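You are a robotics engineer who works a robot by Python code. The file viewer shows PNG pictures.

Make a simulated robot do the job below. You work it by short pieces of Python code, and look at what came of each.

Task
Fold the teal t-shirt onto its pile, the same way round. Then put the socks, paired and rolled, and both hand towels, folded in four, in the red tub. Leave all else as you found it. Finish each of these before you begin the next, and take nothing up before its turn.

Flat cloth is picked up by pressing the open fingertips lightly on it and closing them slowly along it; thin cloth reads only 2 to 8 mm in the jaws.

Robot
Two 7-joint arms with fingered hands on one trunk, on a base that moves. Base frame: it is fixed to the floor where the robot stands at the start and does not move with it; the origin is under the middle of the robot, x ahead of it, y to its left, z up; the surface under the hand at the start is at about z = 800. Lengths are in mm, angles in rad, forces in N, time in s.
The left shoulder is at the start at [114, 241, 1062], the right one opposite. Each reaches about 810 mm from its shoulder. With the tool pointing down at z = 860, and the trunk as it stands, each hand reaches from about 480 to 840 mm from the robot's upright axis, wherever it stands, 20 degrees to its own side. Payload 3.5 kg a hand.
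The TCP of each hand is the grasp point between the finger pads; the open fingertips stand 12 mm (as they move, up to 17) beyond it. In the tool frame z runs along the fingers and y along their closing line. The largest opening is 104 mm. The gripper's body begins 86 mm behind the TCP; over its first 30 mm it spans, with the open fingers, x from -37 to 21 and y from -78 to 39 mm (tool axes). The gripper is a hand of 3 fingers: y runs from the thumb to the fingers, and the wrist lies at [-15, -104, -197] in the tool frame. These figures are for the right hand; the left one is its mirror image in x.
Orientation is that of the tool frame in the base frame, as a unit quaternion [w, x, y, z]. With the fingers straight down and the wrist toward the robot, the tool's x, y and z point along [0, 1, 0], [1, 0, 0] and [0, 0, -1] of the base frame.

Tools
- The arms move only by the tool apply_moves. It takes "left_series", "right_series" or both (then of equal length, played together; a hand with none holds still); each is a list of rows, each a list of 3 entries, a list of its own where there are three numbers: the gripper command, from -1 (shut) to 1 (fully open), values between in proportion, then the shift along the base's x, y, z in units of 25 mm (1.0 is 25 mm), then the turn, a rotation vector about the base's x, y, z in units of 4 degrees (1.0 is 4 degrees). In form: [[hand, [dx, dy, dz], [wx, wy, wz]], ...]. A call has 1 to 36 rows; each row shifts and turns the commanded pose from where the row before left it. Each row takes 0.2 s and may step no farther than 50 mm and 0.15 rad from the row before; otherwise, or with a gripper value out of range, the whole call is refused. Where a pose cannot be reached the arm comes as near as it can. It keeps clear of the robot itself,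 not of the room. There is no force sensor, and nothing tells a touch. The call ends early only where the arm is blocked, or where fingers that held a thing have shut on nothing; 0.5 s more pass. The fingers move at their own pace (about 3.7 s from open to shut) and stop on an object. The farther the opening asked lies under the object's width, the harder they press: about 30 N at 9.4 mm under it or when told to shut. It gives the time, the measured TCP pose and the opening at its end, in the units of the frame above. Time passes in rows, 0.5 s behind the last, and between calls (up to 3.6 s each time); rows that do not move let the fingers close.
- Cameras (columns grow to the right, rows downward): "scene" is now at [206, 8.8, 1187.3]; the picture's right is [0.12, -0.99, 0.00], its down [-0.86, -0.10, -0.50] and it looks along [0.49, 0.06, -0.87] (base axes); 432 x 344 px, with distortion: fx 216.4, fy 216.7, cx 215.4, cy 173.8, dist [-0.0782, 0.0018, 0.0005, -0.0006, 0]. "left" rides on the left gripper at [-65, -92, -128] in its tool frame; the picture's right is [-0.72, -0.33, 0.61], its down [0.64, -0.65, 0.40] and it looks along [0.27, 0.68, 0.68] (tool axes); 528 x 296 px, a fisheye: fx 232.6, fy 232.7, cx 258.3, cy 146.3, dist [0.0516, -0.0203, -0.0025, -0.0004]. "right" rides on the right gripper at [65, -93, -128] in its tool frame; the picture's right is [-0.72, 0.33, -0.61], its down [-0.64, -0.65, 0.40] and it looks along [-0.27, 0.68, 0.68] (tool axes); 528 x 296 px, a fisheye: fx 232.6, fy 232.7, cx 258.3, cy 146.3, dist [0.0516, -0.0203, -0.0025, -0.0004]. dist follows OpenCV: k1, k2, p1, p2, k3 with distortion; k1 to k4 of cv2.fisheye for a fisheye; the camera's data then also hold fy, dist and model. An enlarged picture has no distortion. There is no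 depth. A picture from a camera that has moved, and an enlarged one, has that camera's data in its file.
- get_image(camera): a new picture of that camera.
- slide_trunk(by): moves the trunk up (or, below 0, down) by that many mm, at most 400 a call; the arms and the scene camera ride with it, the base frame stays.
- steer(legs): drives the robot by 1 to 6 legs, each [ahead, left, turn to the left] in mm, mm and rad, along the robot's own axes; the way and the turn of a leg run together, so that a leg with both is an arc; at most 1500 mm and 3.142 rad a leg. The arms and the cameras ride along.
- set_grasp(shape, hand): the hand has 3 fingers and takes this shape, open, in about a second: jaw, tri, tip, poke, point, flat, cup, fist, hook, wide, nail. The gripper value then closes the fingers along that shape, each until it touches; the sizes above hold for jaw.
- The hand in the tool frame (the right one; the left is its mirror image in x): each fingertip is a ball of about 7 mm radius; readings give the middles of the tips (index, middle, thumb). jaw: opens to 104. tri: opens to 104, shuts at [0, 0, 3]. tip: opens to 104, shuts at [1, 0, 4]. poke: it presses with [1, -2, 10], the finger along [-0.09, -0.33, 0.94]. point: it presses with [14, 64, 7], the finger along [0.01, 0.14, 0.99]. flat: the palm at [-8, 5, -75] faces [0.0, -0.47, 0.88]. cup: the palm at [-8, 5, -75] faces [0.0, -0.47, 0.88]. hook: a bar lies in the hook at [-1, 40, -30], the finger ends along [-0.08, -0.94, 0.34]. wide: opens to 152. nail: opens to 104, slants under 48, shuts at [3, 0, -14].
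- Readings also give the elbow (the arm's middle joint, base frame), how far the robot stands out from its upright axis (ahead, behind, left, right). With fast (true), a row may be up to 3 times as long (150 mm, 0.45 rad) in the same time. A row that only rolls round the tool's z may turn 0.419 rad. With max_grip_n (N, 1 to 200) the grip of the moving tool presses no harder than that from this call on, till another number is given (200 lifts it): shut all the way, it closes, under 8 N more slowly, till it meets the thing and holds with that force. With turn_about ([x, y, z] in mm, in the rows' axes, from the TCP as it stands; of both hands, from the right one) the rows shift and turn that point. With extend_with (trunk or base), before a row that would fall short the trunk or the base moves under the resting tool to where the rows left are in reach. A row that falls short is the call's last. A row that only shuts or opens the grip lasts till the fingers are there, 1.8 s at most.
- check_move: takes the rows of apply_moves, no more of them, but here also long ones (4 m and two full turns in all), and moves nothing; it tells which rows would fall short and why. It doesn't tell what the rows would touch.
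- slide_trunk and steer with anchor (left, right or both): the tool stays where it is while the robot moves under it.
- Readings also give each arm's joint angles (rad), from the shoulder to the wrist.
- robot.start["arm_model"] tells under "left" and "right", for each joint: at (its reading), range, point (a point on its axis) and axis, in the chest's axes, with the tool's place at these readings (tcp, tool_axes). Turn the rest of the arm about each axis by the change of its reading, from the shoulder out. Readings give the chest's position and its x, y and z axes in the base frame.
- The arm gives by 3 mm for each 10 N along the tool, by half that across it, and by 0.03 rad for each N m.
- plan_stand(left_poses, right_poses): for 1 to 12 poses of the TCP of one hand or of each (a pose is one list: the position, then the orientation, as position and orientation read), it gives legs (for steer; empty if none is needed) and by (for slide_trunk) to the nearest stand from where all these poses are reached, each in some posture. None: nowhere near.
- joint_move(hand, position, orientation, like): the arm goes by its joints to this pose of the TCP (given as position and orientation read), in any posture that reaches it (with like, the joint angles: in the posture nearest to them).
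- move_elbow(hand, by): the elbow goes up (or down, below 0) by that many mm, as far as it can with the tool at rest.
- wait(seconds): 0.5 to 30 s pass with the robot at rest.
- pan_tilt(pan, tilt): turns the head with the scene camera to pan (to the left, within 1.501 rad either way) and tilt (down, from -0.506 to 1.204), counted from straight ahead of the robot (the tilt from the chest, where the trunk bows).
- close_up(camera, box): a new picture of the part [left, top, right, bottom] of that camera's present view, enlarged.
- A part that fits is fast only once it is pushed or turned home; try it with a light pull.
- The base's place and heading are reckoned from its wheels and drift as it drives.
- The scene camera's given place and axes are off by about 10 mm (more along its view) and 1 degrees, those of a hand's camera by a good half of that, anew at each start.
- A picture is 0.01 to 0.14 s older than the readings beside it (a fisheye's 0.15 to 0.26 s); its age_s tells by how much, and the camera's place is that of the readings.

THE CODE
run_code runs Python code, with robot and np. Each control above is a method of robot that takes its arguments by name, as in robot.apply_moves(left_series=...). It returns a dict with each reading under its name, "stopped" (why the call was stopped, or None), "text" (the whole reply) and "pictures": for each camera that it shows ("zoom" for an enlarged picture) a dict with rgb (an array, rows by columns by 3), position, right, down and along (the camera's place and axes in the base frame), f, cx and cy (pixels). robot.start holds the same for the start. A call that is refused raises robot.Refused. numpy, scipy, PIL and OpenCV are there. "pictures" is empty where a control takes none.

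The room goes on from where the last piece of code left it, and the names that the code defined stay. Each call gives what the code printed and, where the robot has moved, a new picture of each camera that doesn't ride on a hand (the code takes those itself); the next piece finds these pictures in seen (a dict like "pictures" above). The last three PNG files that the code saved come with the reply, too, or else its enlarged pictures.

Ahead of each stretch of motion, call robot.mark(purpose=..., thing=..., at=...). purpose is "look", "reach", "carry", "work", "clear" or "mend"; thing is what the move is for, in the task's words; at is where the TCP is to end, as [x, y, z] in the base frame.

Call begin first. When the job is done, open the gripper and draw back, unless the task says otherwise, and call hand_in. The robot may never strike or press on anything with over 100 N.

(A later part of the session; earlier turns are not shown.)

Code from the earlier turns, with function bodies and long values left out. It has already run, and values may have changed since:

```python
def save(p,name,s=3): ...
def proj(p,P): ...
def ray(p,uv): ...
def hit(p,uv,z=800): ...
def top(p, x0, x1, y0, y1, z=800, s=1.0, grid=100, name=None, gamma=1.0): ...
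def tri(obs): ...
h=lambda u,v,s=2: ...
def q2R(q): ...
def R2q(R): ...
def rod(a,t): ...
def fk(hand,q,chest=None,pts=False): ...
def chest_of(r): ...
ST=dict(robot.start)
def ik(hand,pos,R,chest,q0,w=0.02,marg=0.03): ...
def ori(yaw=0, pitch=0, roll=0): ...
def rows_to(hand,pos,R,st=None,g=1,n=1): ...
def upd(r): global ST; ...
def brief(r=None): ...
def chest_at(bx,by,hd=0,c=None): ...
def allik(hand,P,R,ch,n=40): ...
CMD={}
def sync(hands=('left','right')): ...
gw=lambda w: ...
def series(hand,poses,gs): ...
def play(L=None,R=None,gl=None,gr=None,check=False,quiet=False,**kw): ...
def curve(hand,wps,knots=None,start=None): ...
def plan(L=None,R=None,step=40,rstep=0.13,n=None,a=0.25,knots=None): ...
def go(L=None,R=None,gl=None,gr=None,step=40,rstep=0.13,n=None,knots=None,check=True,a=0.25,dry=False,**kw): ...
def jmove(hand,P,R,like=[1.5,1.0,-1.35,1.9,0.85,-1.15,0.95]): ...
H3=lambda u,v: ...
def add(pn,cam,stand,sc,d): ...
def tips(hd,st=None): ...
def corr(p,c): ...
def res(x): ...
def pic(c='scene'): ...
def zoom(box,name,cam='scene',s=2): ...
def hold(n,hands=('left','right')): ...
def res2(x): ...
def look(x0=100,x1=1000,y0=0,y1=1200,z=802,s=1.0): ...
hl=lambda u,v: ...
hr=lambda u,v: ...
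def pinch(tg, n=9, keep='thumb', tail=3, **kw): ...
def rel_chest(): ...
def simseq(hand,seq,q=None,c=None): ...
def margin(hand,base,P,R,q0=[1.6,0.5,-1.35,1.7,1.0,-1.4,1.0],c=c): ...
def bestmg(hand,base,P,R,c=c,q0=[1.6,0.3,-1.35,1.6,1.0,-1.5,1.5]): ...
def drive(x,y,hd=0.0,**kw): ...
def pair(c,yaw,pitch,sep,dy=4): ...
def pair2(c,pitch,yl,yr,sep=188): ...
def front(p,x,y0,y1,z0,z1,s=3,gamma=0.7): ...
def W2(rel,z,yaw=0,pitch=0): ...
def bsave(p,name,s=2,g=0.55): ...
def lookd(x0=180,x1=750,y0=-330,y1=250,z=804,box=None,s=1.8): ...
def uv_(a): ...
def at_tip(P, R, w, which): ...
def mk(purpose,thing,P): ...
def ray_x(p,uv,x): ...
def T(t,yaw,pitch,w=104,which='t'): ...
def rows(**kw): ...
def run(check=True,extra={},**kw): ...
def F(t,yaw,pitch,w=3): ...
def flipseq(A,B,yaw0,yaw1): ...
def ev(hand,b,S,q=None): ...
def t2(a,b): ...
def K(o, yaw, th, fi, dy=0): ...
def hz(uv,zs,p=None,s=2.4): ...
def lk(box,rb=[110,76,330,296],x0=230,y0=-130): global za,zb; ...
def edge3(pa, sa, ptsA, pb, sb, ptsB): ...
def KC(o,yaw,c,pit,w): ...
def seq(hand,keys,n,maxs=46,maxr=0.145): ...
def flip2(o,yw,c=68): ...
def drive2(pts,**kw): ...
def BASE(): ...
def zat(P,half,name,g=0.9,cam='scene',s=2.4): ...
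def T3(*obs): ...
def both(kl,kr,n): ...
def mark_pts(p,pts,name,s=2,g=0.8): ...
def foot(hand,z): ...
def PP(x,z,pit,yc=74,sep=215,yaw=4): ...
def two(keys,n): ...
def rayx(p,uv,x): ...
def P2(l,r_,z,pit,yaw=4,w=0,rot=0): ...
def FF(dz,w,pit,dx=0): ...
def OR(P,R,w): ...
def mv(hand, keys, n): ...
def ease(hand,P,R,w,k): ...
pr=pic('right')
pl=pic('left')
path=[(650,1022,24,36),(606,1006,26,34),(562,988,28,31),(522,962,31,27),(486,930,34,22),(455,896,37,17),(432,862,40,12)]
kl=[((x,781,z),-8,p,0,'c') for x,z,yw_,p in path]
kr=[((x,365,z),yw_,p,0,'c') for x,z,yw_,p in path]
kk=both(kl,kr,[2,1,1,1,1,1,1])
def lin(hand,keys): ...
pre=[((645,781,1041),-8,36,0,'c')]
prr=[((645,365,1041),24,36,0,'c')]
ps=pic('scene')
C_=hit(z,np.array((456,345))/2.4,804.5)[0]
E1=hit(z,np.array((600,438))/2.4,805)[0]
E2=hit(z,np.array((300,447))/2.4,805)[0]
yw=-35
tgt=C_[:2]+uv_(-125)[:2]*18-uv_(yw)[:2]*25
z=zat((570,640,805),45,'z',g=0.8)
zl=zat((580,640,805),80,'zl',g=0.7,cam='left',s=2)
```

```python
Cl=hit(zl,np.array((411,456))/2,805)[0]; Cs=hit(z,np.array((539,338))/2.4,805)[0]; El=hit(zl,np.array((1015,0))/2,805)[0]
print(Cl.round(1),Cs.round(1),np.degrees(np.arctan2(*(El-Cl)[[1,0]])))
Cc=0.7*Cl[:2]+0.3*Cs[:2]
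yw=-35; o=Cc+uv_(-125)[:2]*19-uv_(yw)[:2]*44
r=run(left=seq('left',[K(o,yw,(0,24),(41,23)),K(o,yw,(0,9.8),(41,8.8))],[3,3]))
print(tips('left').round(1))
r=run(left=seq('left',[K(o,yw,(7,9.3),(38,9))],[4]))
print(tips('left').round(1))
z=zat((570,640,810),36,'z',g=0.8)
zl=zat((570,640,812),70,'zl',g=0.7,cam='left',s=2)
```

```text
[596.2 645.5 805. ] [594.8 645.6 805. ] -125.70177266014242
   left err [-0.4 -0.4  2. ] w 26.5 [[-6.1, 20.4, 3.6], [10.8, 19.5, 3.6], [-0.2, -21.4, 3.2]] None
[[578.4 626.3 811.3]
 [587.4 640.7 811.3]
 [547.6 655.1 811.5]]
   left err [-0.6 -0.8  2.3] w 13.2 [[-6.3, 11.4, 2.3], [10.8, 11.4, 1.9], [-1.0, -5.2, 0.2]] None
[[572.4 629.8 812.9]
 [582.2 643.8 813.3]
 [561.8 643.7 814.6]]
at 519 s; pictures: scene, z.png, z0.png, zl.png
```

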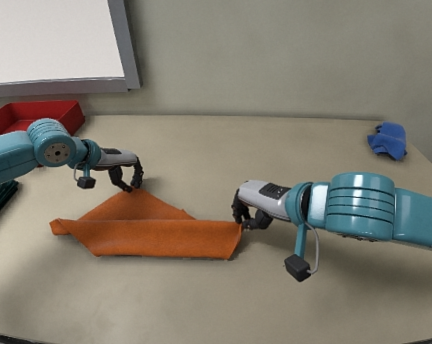

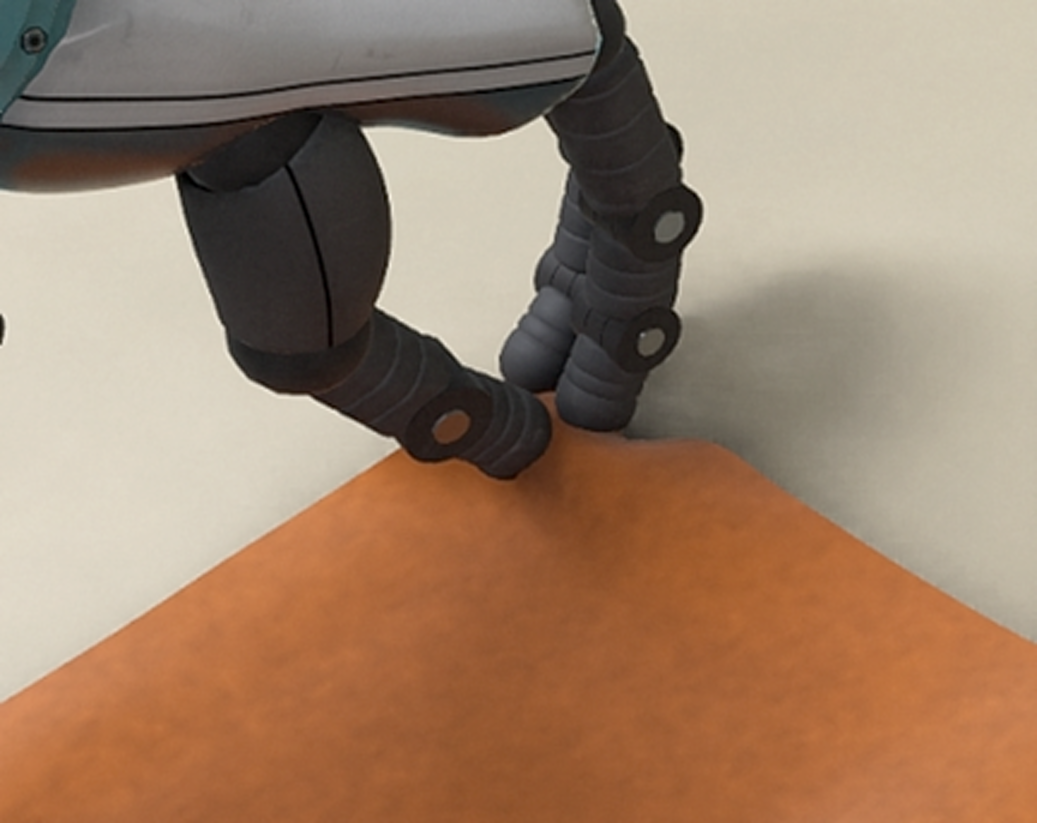

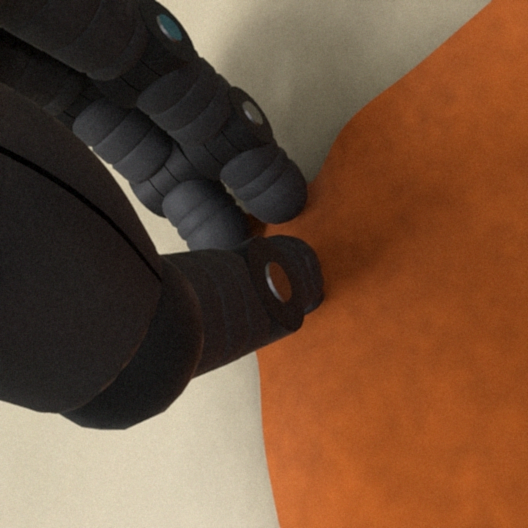

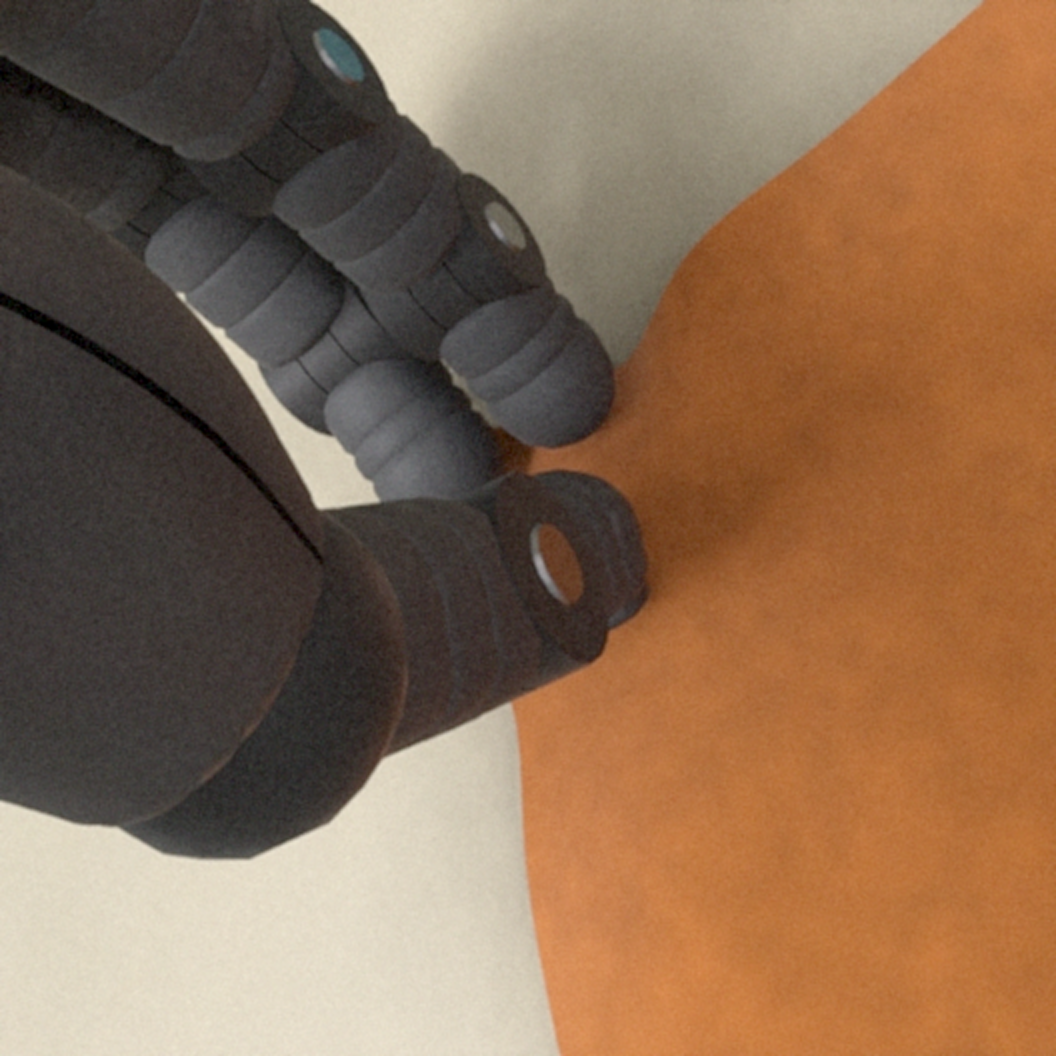

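```python
P,R=CMD['left']; print(P)
Pn=np.array([P[0]+1,P[1]-0.7,811.0])
r=run(left=seq('left',[(Pn,yw,4,4,'c'),(Pn,yw,6,0,'c'),(Pn,yw,6,0,'c')],[3,1,2]))
print(tips('left').round(1))
mk('work','orange hand towel, lift by the long edge',Pn+[-8,0,45])
r=run(left=seq('left',[(Pn+[-8,0,45],yw,6,0,'c')],[3]))
z=zat((565,640,830),36,'z',g=0.8)
zl=zat((562,642,850),70,'zl',g=0.7,cam='left',s=2)
```

```text
[567.19263747 642.3001739  812.64916265]
   left err [-0.4 -0.9  2.8] w 0.0 [[-6.1, 5.8, 3.5], [10.4, 4.3, 4.0], [0.4, -2.2, 1.4]] None
[[569.3 632.2 810.9]
 [577.6 646.5 810.3]
 [566.4 642.2 812.2]]
   left err [-0.5 -0.9 -2.7] w 0.0 [[-7.1, 5.3, 4.8], [10.8, 1.9, 5.5], [0.6, -0.3, 3.1]] stopped in row 3 (left hand): the held thing left the tool; the commanded pose is now the measured one
at 522 s; pictures: scene, z.png, z0.png, zl.png
```

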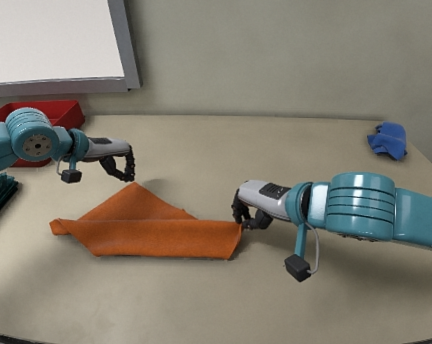

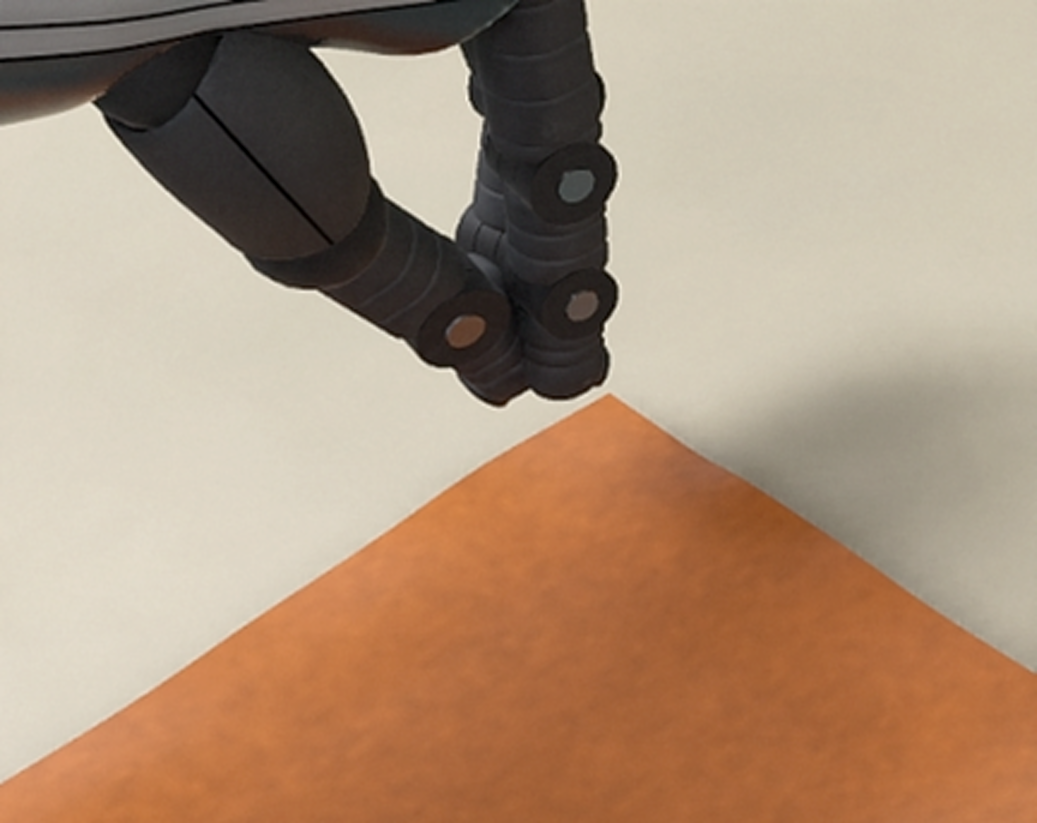

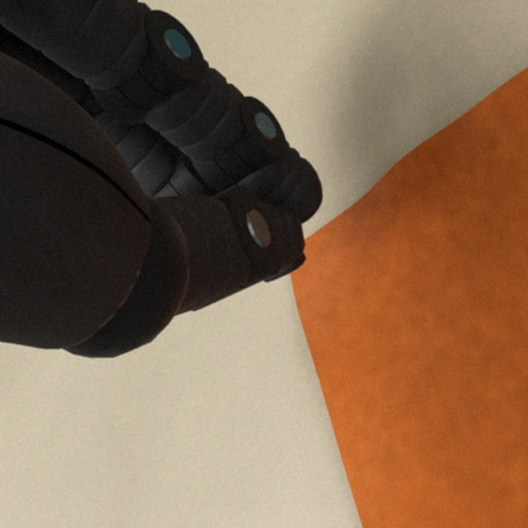

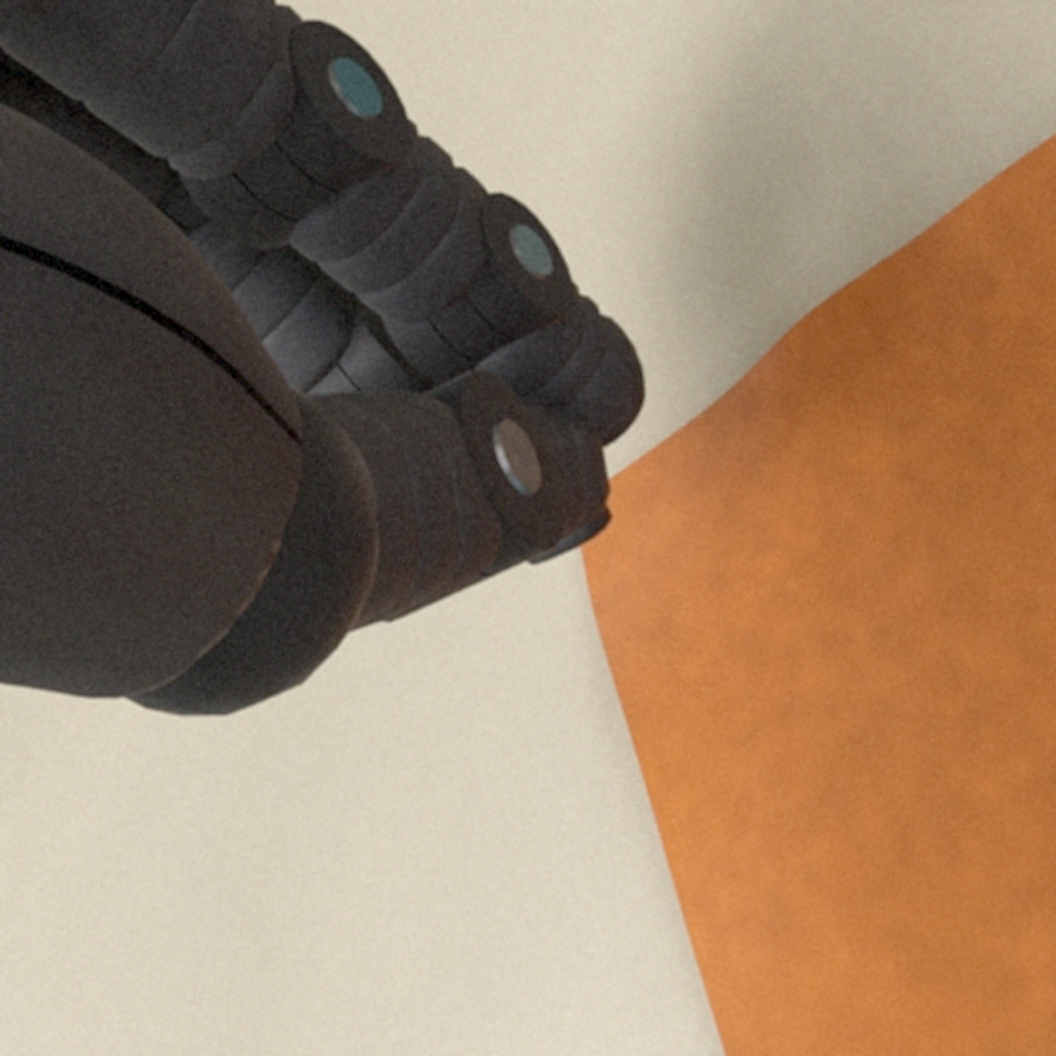

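```python
sync()
Cs=hit(z,np.array((611,393))/2.4,805)[0]; E2=hit(z,np.array((300,595))/2.4,805)[0];E1=hit(z,np.array((900,585))/2.4,805)[0]
print(Cs.round(1), np.degrees(np.arctan2(*(E1-Cs)[[1,0]])), np.degrees(np.arctan2(*(E2-Cs)[[1,0]])))
for yw in (-125,-115,-105):
    S=[(np.array([565,645,855.]),ori(-80,5)),(np.array([572,645,850.]),ori(yw,5)),(np.array([572,645,811.]),ori(yw,3)),(np.array([572,645,811.]),ori(yw,10))]
    print(yw,ev('left',BASE(),S))
```

```text
[596.  642.5 805. ] -125.80615773624976 141.95925054565583
-125 ([0.1, 9.0, 7.6, 18.8], [0.74, 0.06, 0.13, 0.09])
-115 ([0.1, 0.4, 0.0, 7.4], [0.74, 0.17, 0.24, 0.16])
-105 ([0.1, 0.1, 0.0, 0.0], [0.74, 0.34, 0.4, 0.33])
at 522 s; pictures: none, as the robot has not moved
```

```python
yw=-110; E=Cs[:2]+np.array([0.7,0])+uv_(142)[:2]*23; o=E-uv_(yw)[:2]*11
mk('mend','orange hand towel, corner',(573,646,811))
k0=K(o,yw,(0,30),(45,33))
Pk=T(k0[0],yw,k0[2],k0[3]); print(Pk)
r=run(left=seq('left',[k0,K(o,yw,(0,6.6),(45,8.5))],[9,3]))
print(tips('left').round(1))
r=run(left=seq('left',[K(o,yw,(1,6.6),(34,8.5))],[4]))
print(tips('left').round(1))
z=zat((573,646,810),36,'z',g=0.8)
zl=zat((573,646,812),70,'zl',g=0.7,cam='left',s=2)
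```

```text
(array([574.76394031, 646.15225842, 834.98478529]), Rotation.from_matrix(array([[ 9.39692621e-01, -3.40676907e-01, -3.02823918e-02],
                            [-3.42020143e-01, -9.36002110e-01, -8.32001876e-02],
                            [ 5.20417043e-18,  8.85397903e-02, -9.96072641e-01]])))
   left err [ 0.3 -0.5  2.8] w 29.0 [[-6.3, 21.7, 3.9], [11.8, 21.8, 3.8], [0.7, -23.0, 2.9]] None
[[561.6 627.2 811.3]
 [578.6 620.9 811.4]
 [583.4 666.8 809.4]]
   left err [-0.3 -0.4  1.1] w 13.8 [[-6.0, 11.1, 1.6], [10.8, 11.3, 1.8], [-1.5, -4.6, 0.4]] None
[[566.7 641.9 811.5]
 [582.5 636.  811.3]
 [576.3 655.2 811.3]]
at 528 s; pictures: scene, z.png, z0.png, zl.png
```

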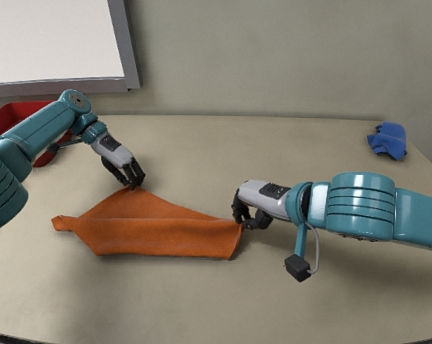

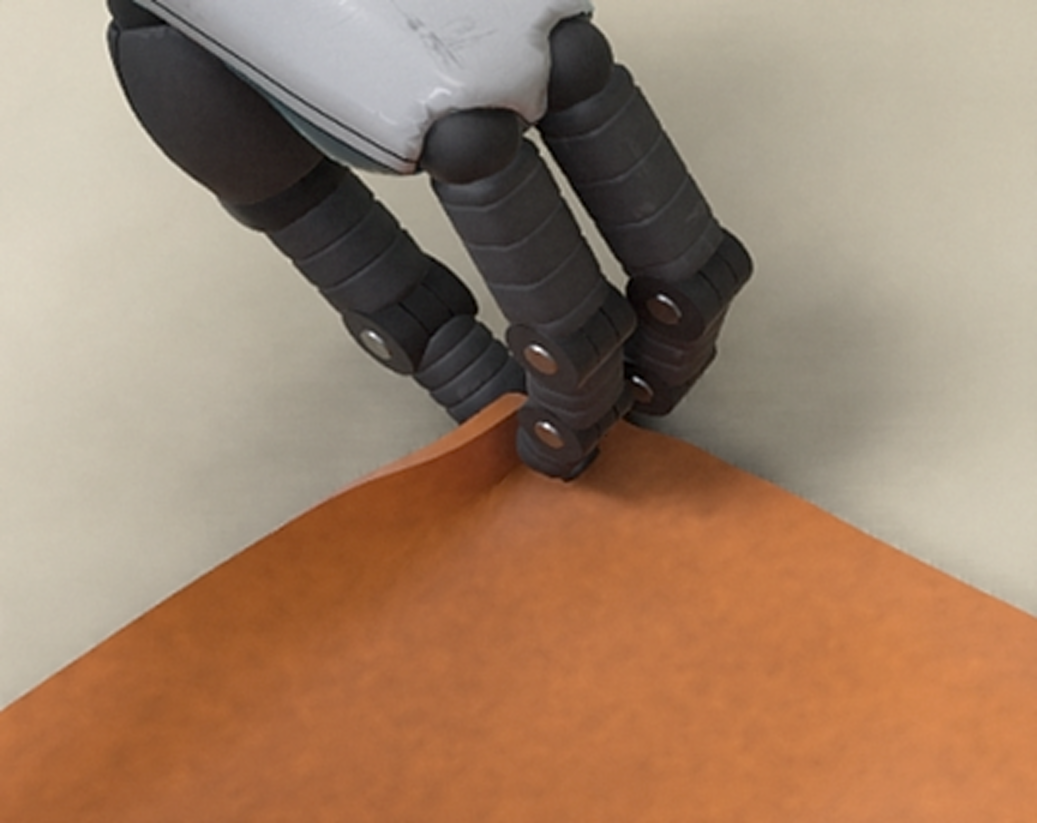

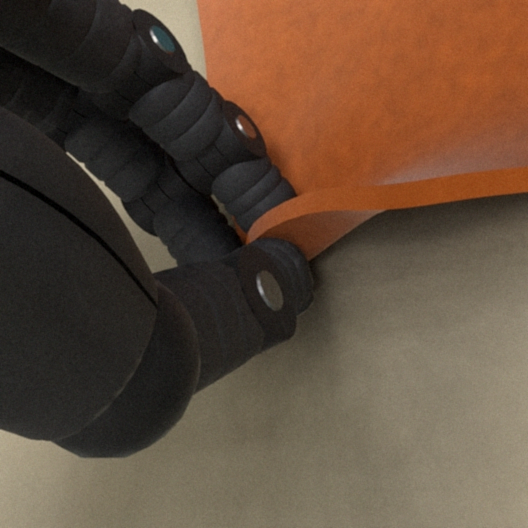

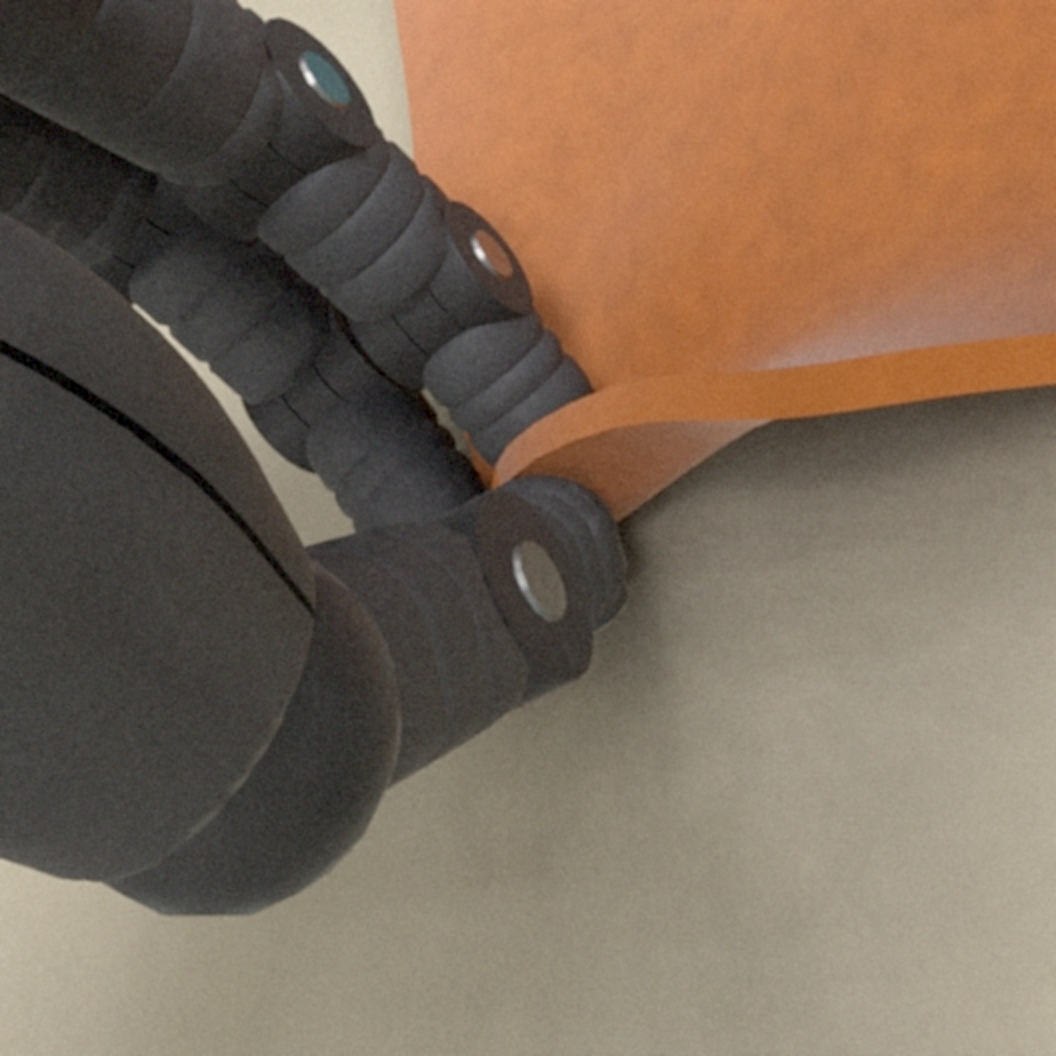

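```python
Pn=np.array([576,650,813.5])
r=run(left=seq('left',[(Pn,yw,6,2,'c'),(Pn,yw,6,0,'c'),(Pn,yw,6,0,'c')],[2,1,2]))
mk('work','orange hand towel, hang it by the long edge',(520,715,1100))
kl=[((565,665,870),-104,8,0,'c'),((520,715,1100),-80,14,0,'c')]; kr=[((445,365,890),46,12,0,'c'),((520,373,1100),76,14,0,'c')]
r=run(**both(kl,kr,[3,7]))
ps=pic('scene'); bsave(ps,'s',2.4,0.7)
pr=pic('right'); bsave(pr,'r',2,0.7)
pl=pic('left'); bsave(pl,'l',2,0.7)
```

```text
left err [-0.2 -0.2  0.4] w 1.8 [[-5.7, 7.9, 2.8], [10.5, 0.1, -0.2], [0.3, -1.5, -0.1]] None
   left err [ 0.5 -0.1 -0.2] w 0.0 [[-6.2, 7.7, 3.5], [11.3, -4.1, -1.0], [-0.3, 0.7, -0.2]] None
   right err [ 0.1  0.  -0.3] w 0.0 [[7.4, 9.7, 5.1], [-12.0, 3.4, 1.5], [3.7, -3.9, 1.1]] None
at 533 s; pictures: scene, s.png, r.png, l.png
```

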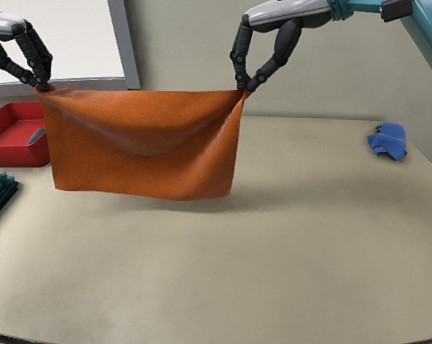

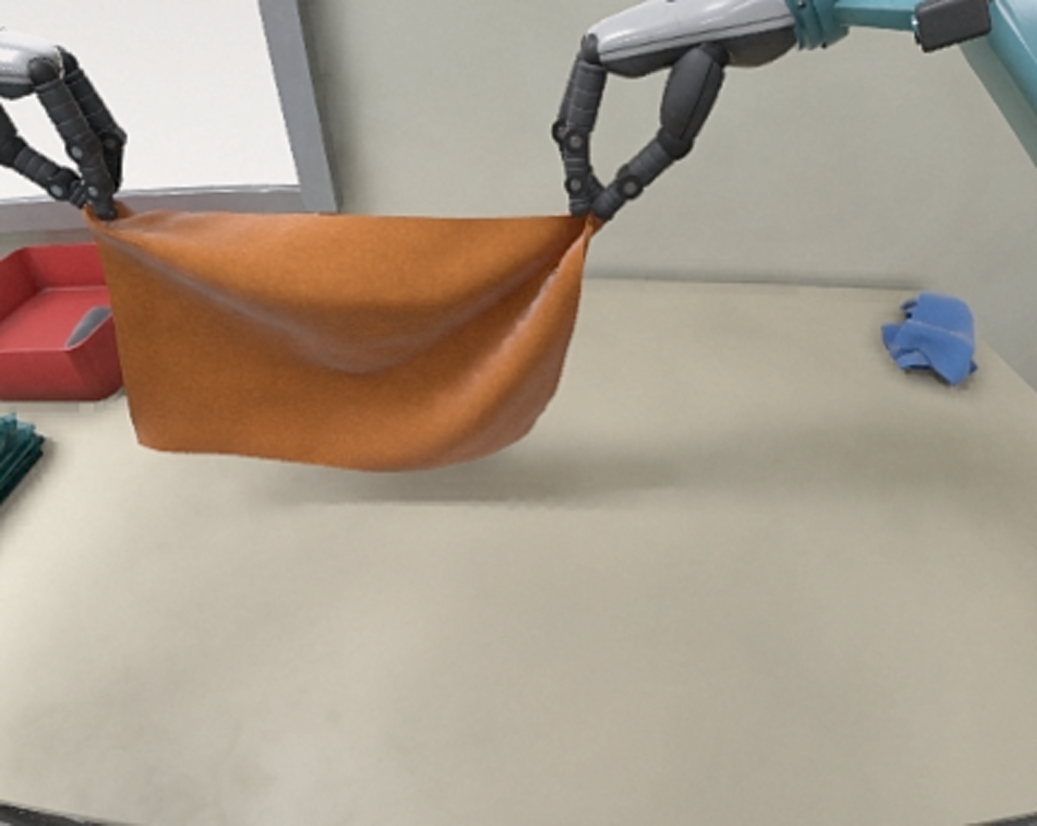

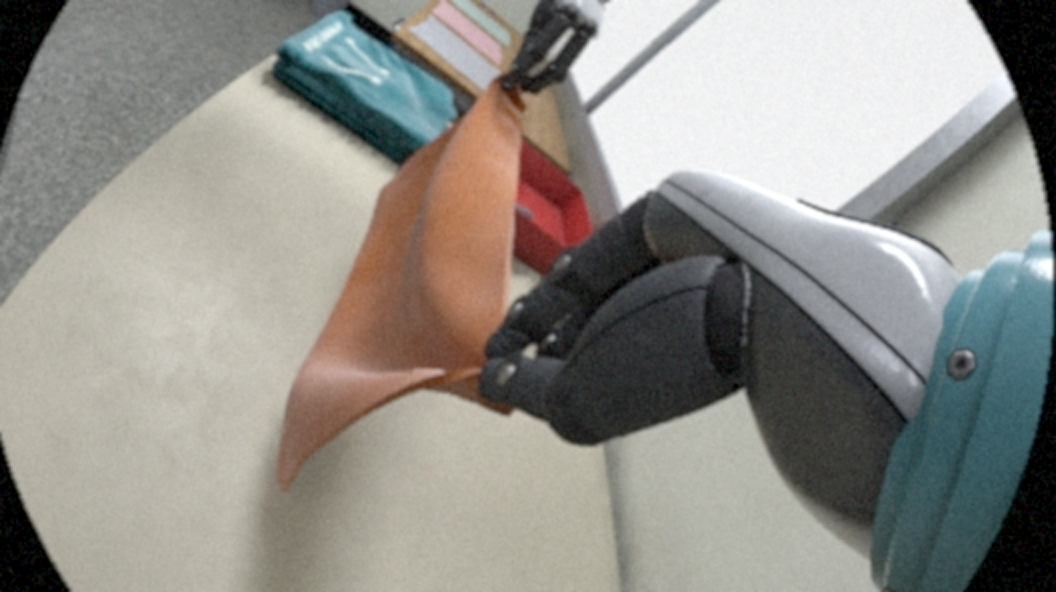

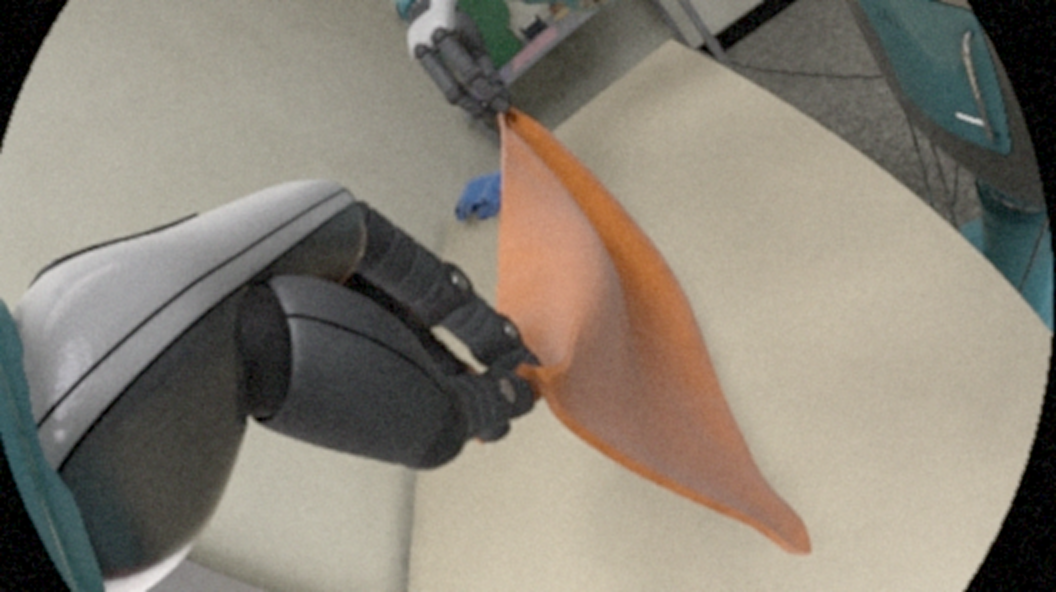

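```python
r=run(**both([((560,722,1085),-82,22,0,'c')],[((560,366,1085),80,22,0,'c')],[4]))
ps=pic('scene'); bsave(ps,'s',2.4,0.7)
pr=pic('right'); bsave(pr,'r',2,0.7)
pl=pic('left'); bsave(pl,'l',2,0.7)
```

```text
left err [ 0.5  0.  -0.7] w 0.0 [[-6.2, 7.7, 3.5], [11.3, -4.1, -1.0], [-0.3, 0.7, -0.2]] None
   right err [ 0.1 -0.4  0.4] w 0.0 [[7.4, 9.7, 5.1], [-10.8, 2.9, 2.4], [4.6, -3.1, 1.8]] None
at 539 s; pictures: scene, s.png, r.png, l.png
```

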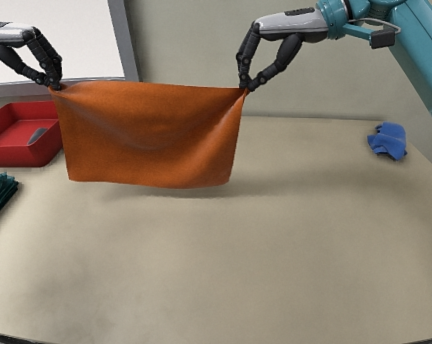

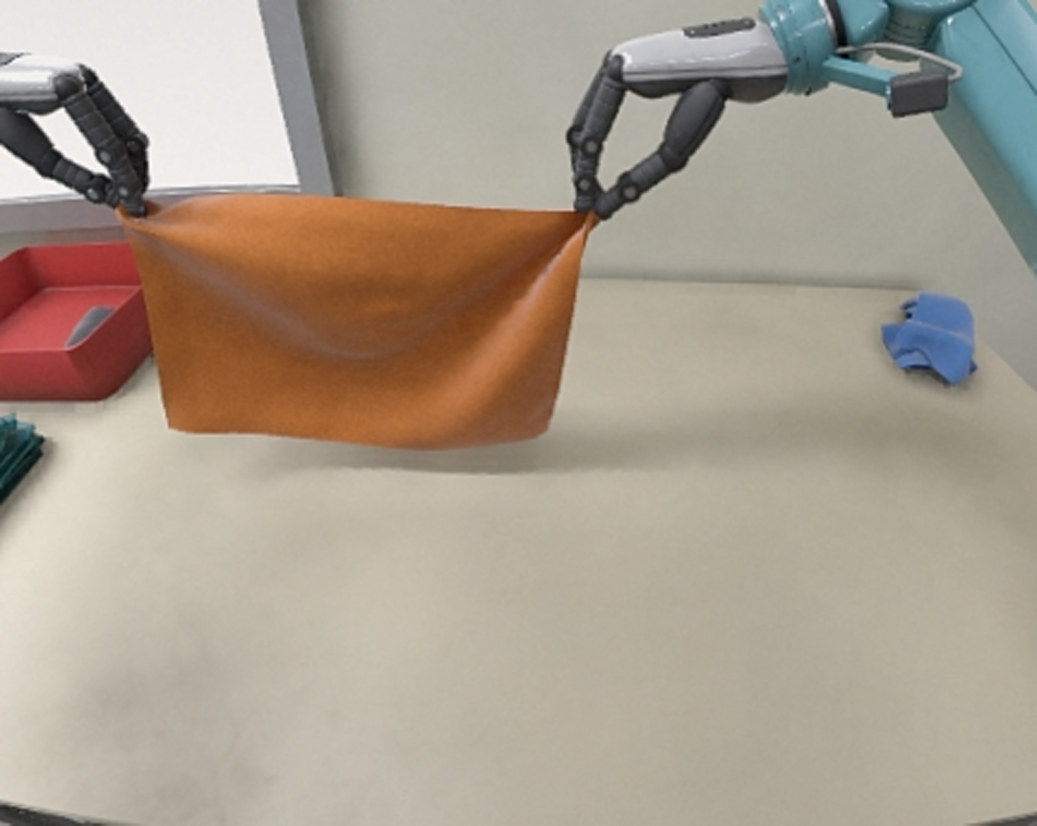

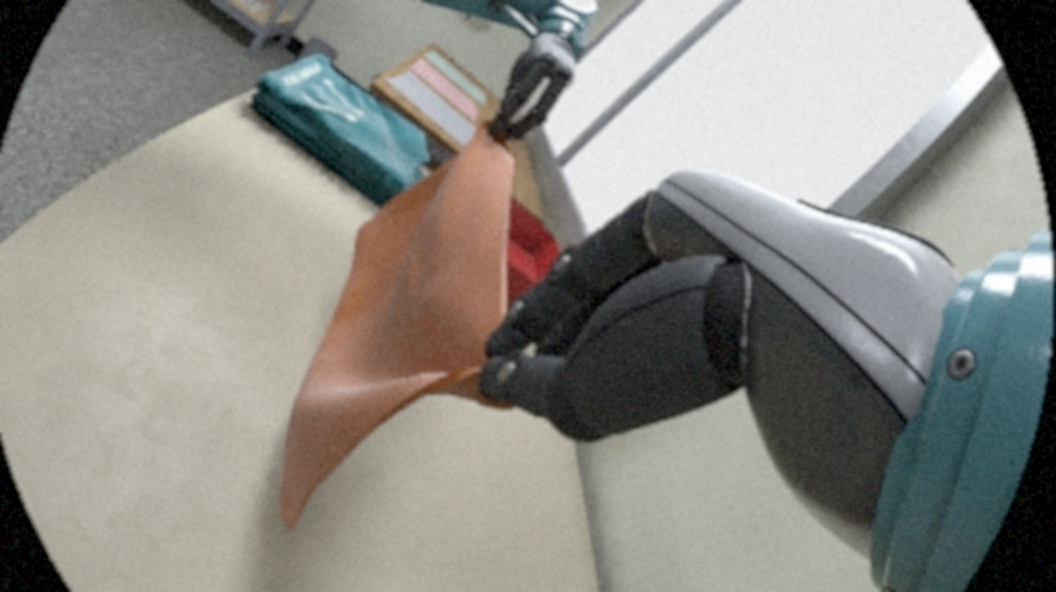

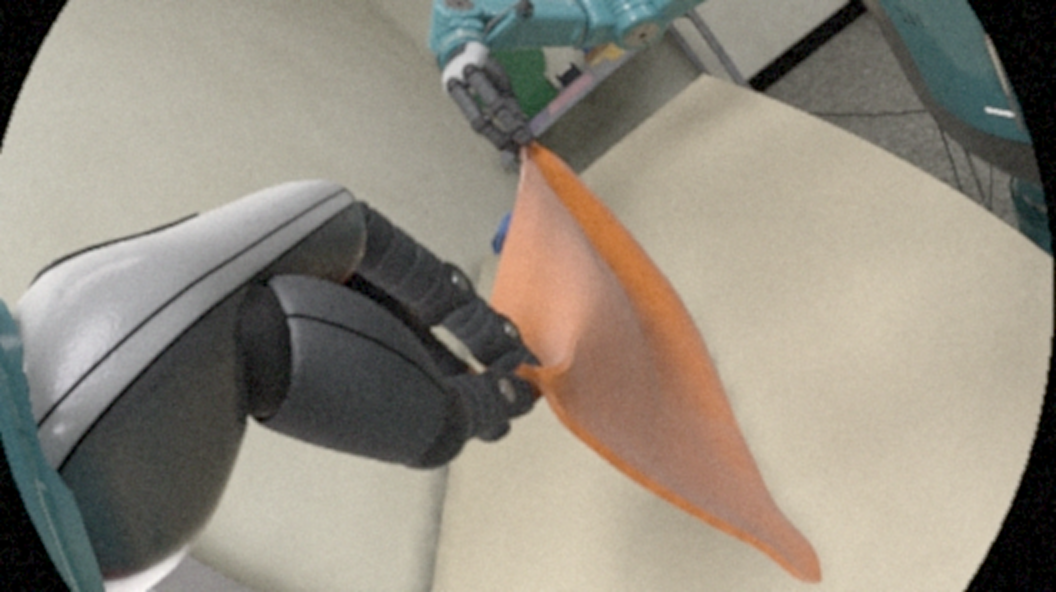

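```python
ps=pic('scene');pr=pic('right');pl=pic('left')
bsave(ps,'s',2.4,0.7);bsave(pr,'r',2,0.7);bsave(pl,'l',2,0.7)
D_=T3((ps,2.4,(168,428)),(pl,2,(820,580)),(pr,2,(357,235)))
A_=T3((ps,2.4,(546,432)),(pr,2,(291,528)))
print(np.linalg.norm(D_-A_), np.linalg.norm(D_-np.array(ST['left_position'])), np.linalg.norm(A_-np.array(ST['right_position'])))
```

```text
[524.3 752.9 876. ] [7.9 2.7 7.2]
[568.1 394.2 845.5] [1.7 1.7]
362.64911415857614 213.6682943255737 241.73119368422448
at 539 s; pictures: s.png, r.png, l.png
```

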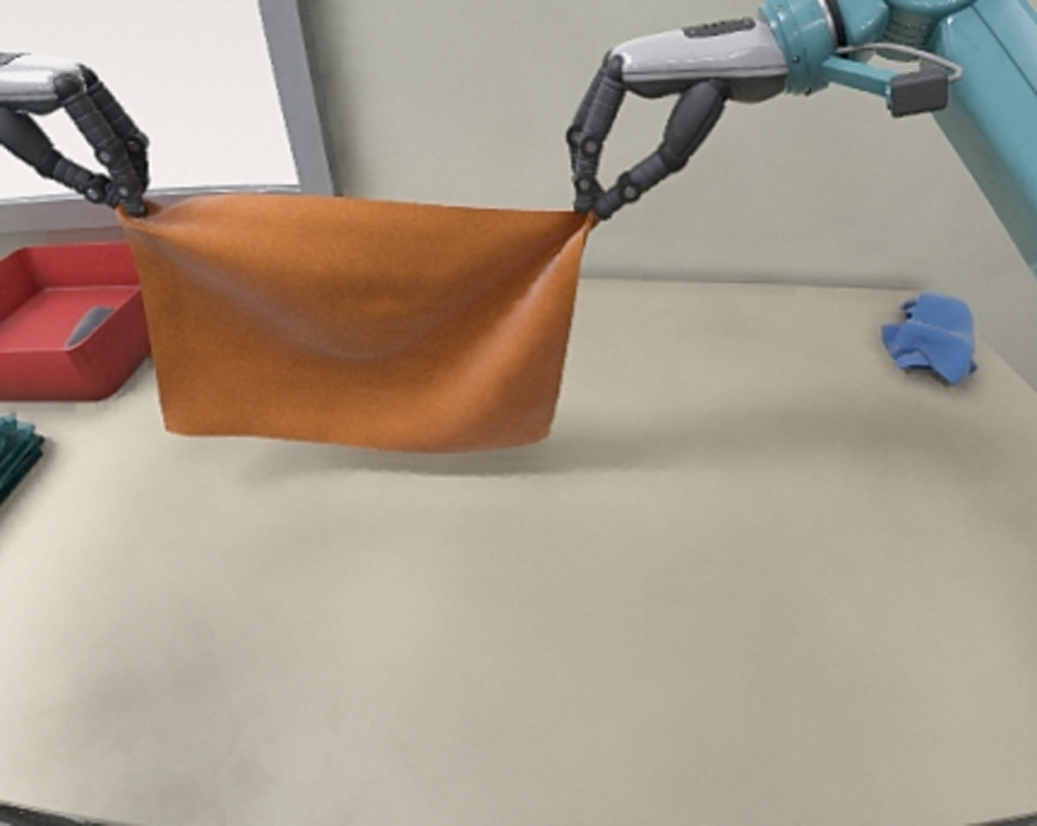

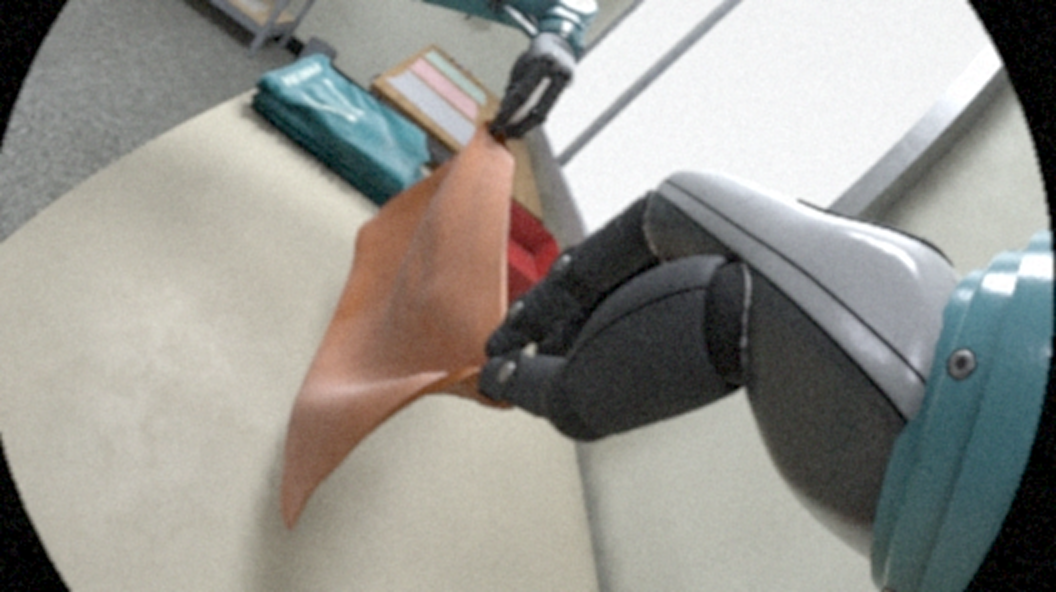

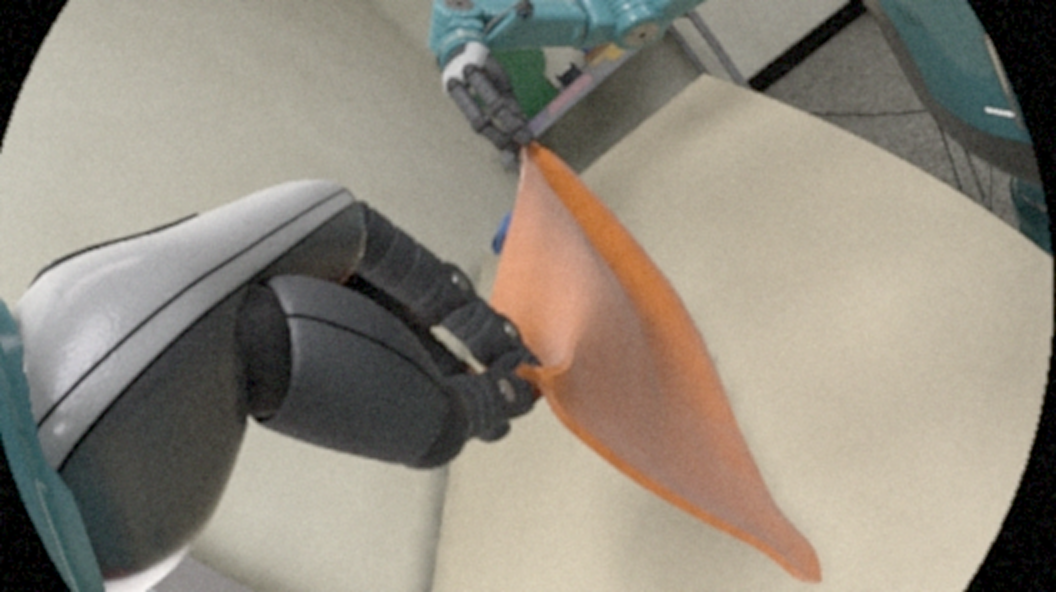

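```python
za=zoom([45,130,125,194],'z0',cam='scene',s=1); bsave(za,'za',2.4,0.6)
zl=zoom([320,186,430,296],'z0',cam='left',s=1); bsave(zl,'zl',2,0.6)
zr=zoom([140,60,240,160],'z0',cam='right',s=1); bsave(zr,'zr',2,0.6)
```

```text
at 539 s; pictures: zl.png, z0.png, zr.png
```

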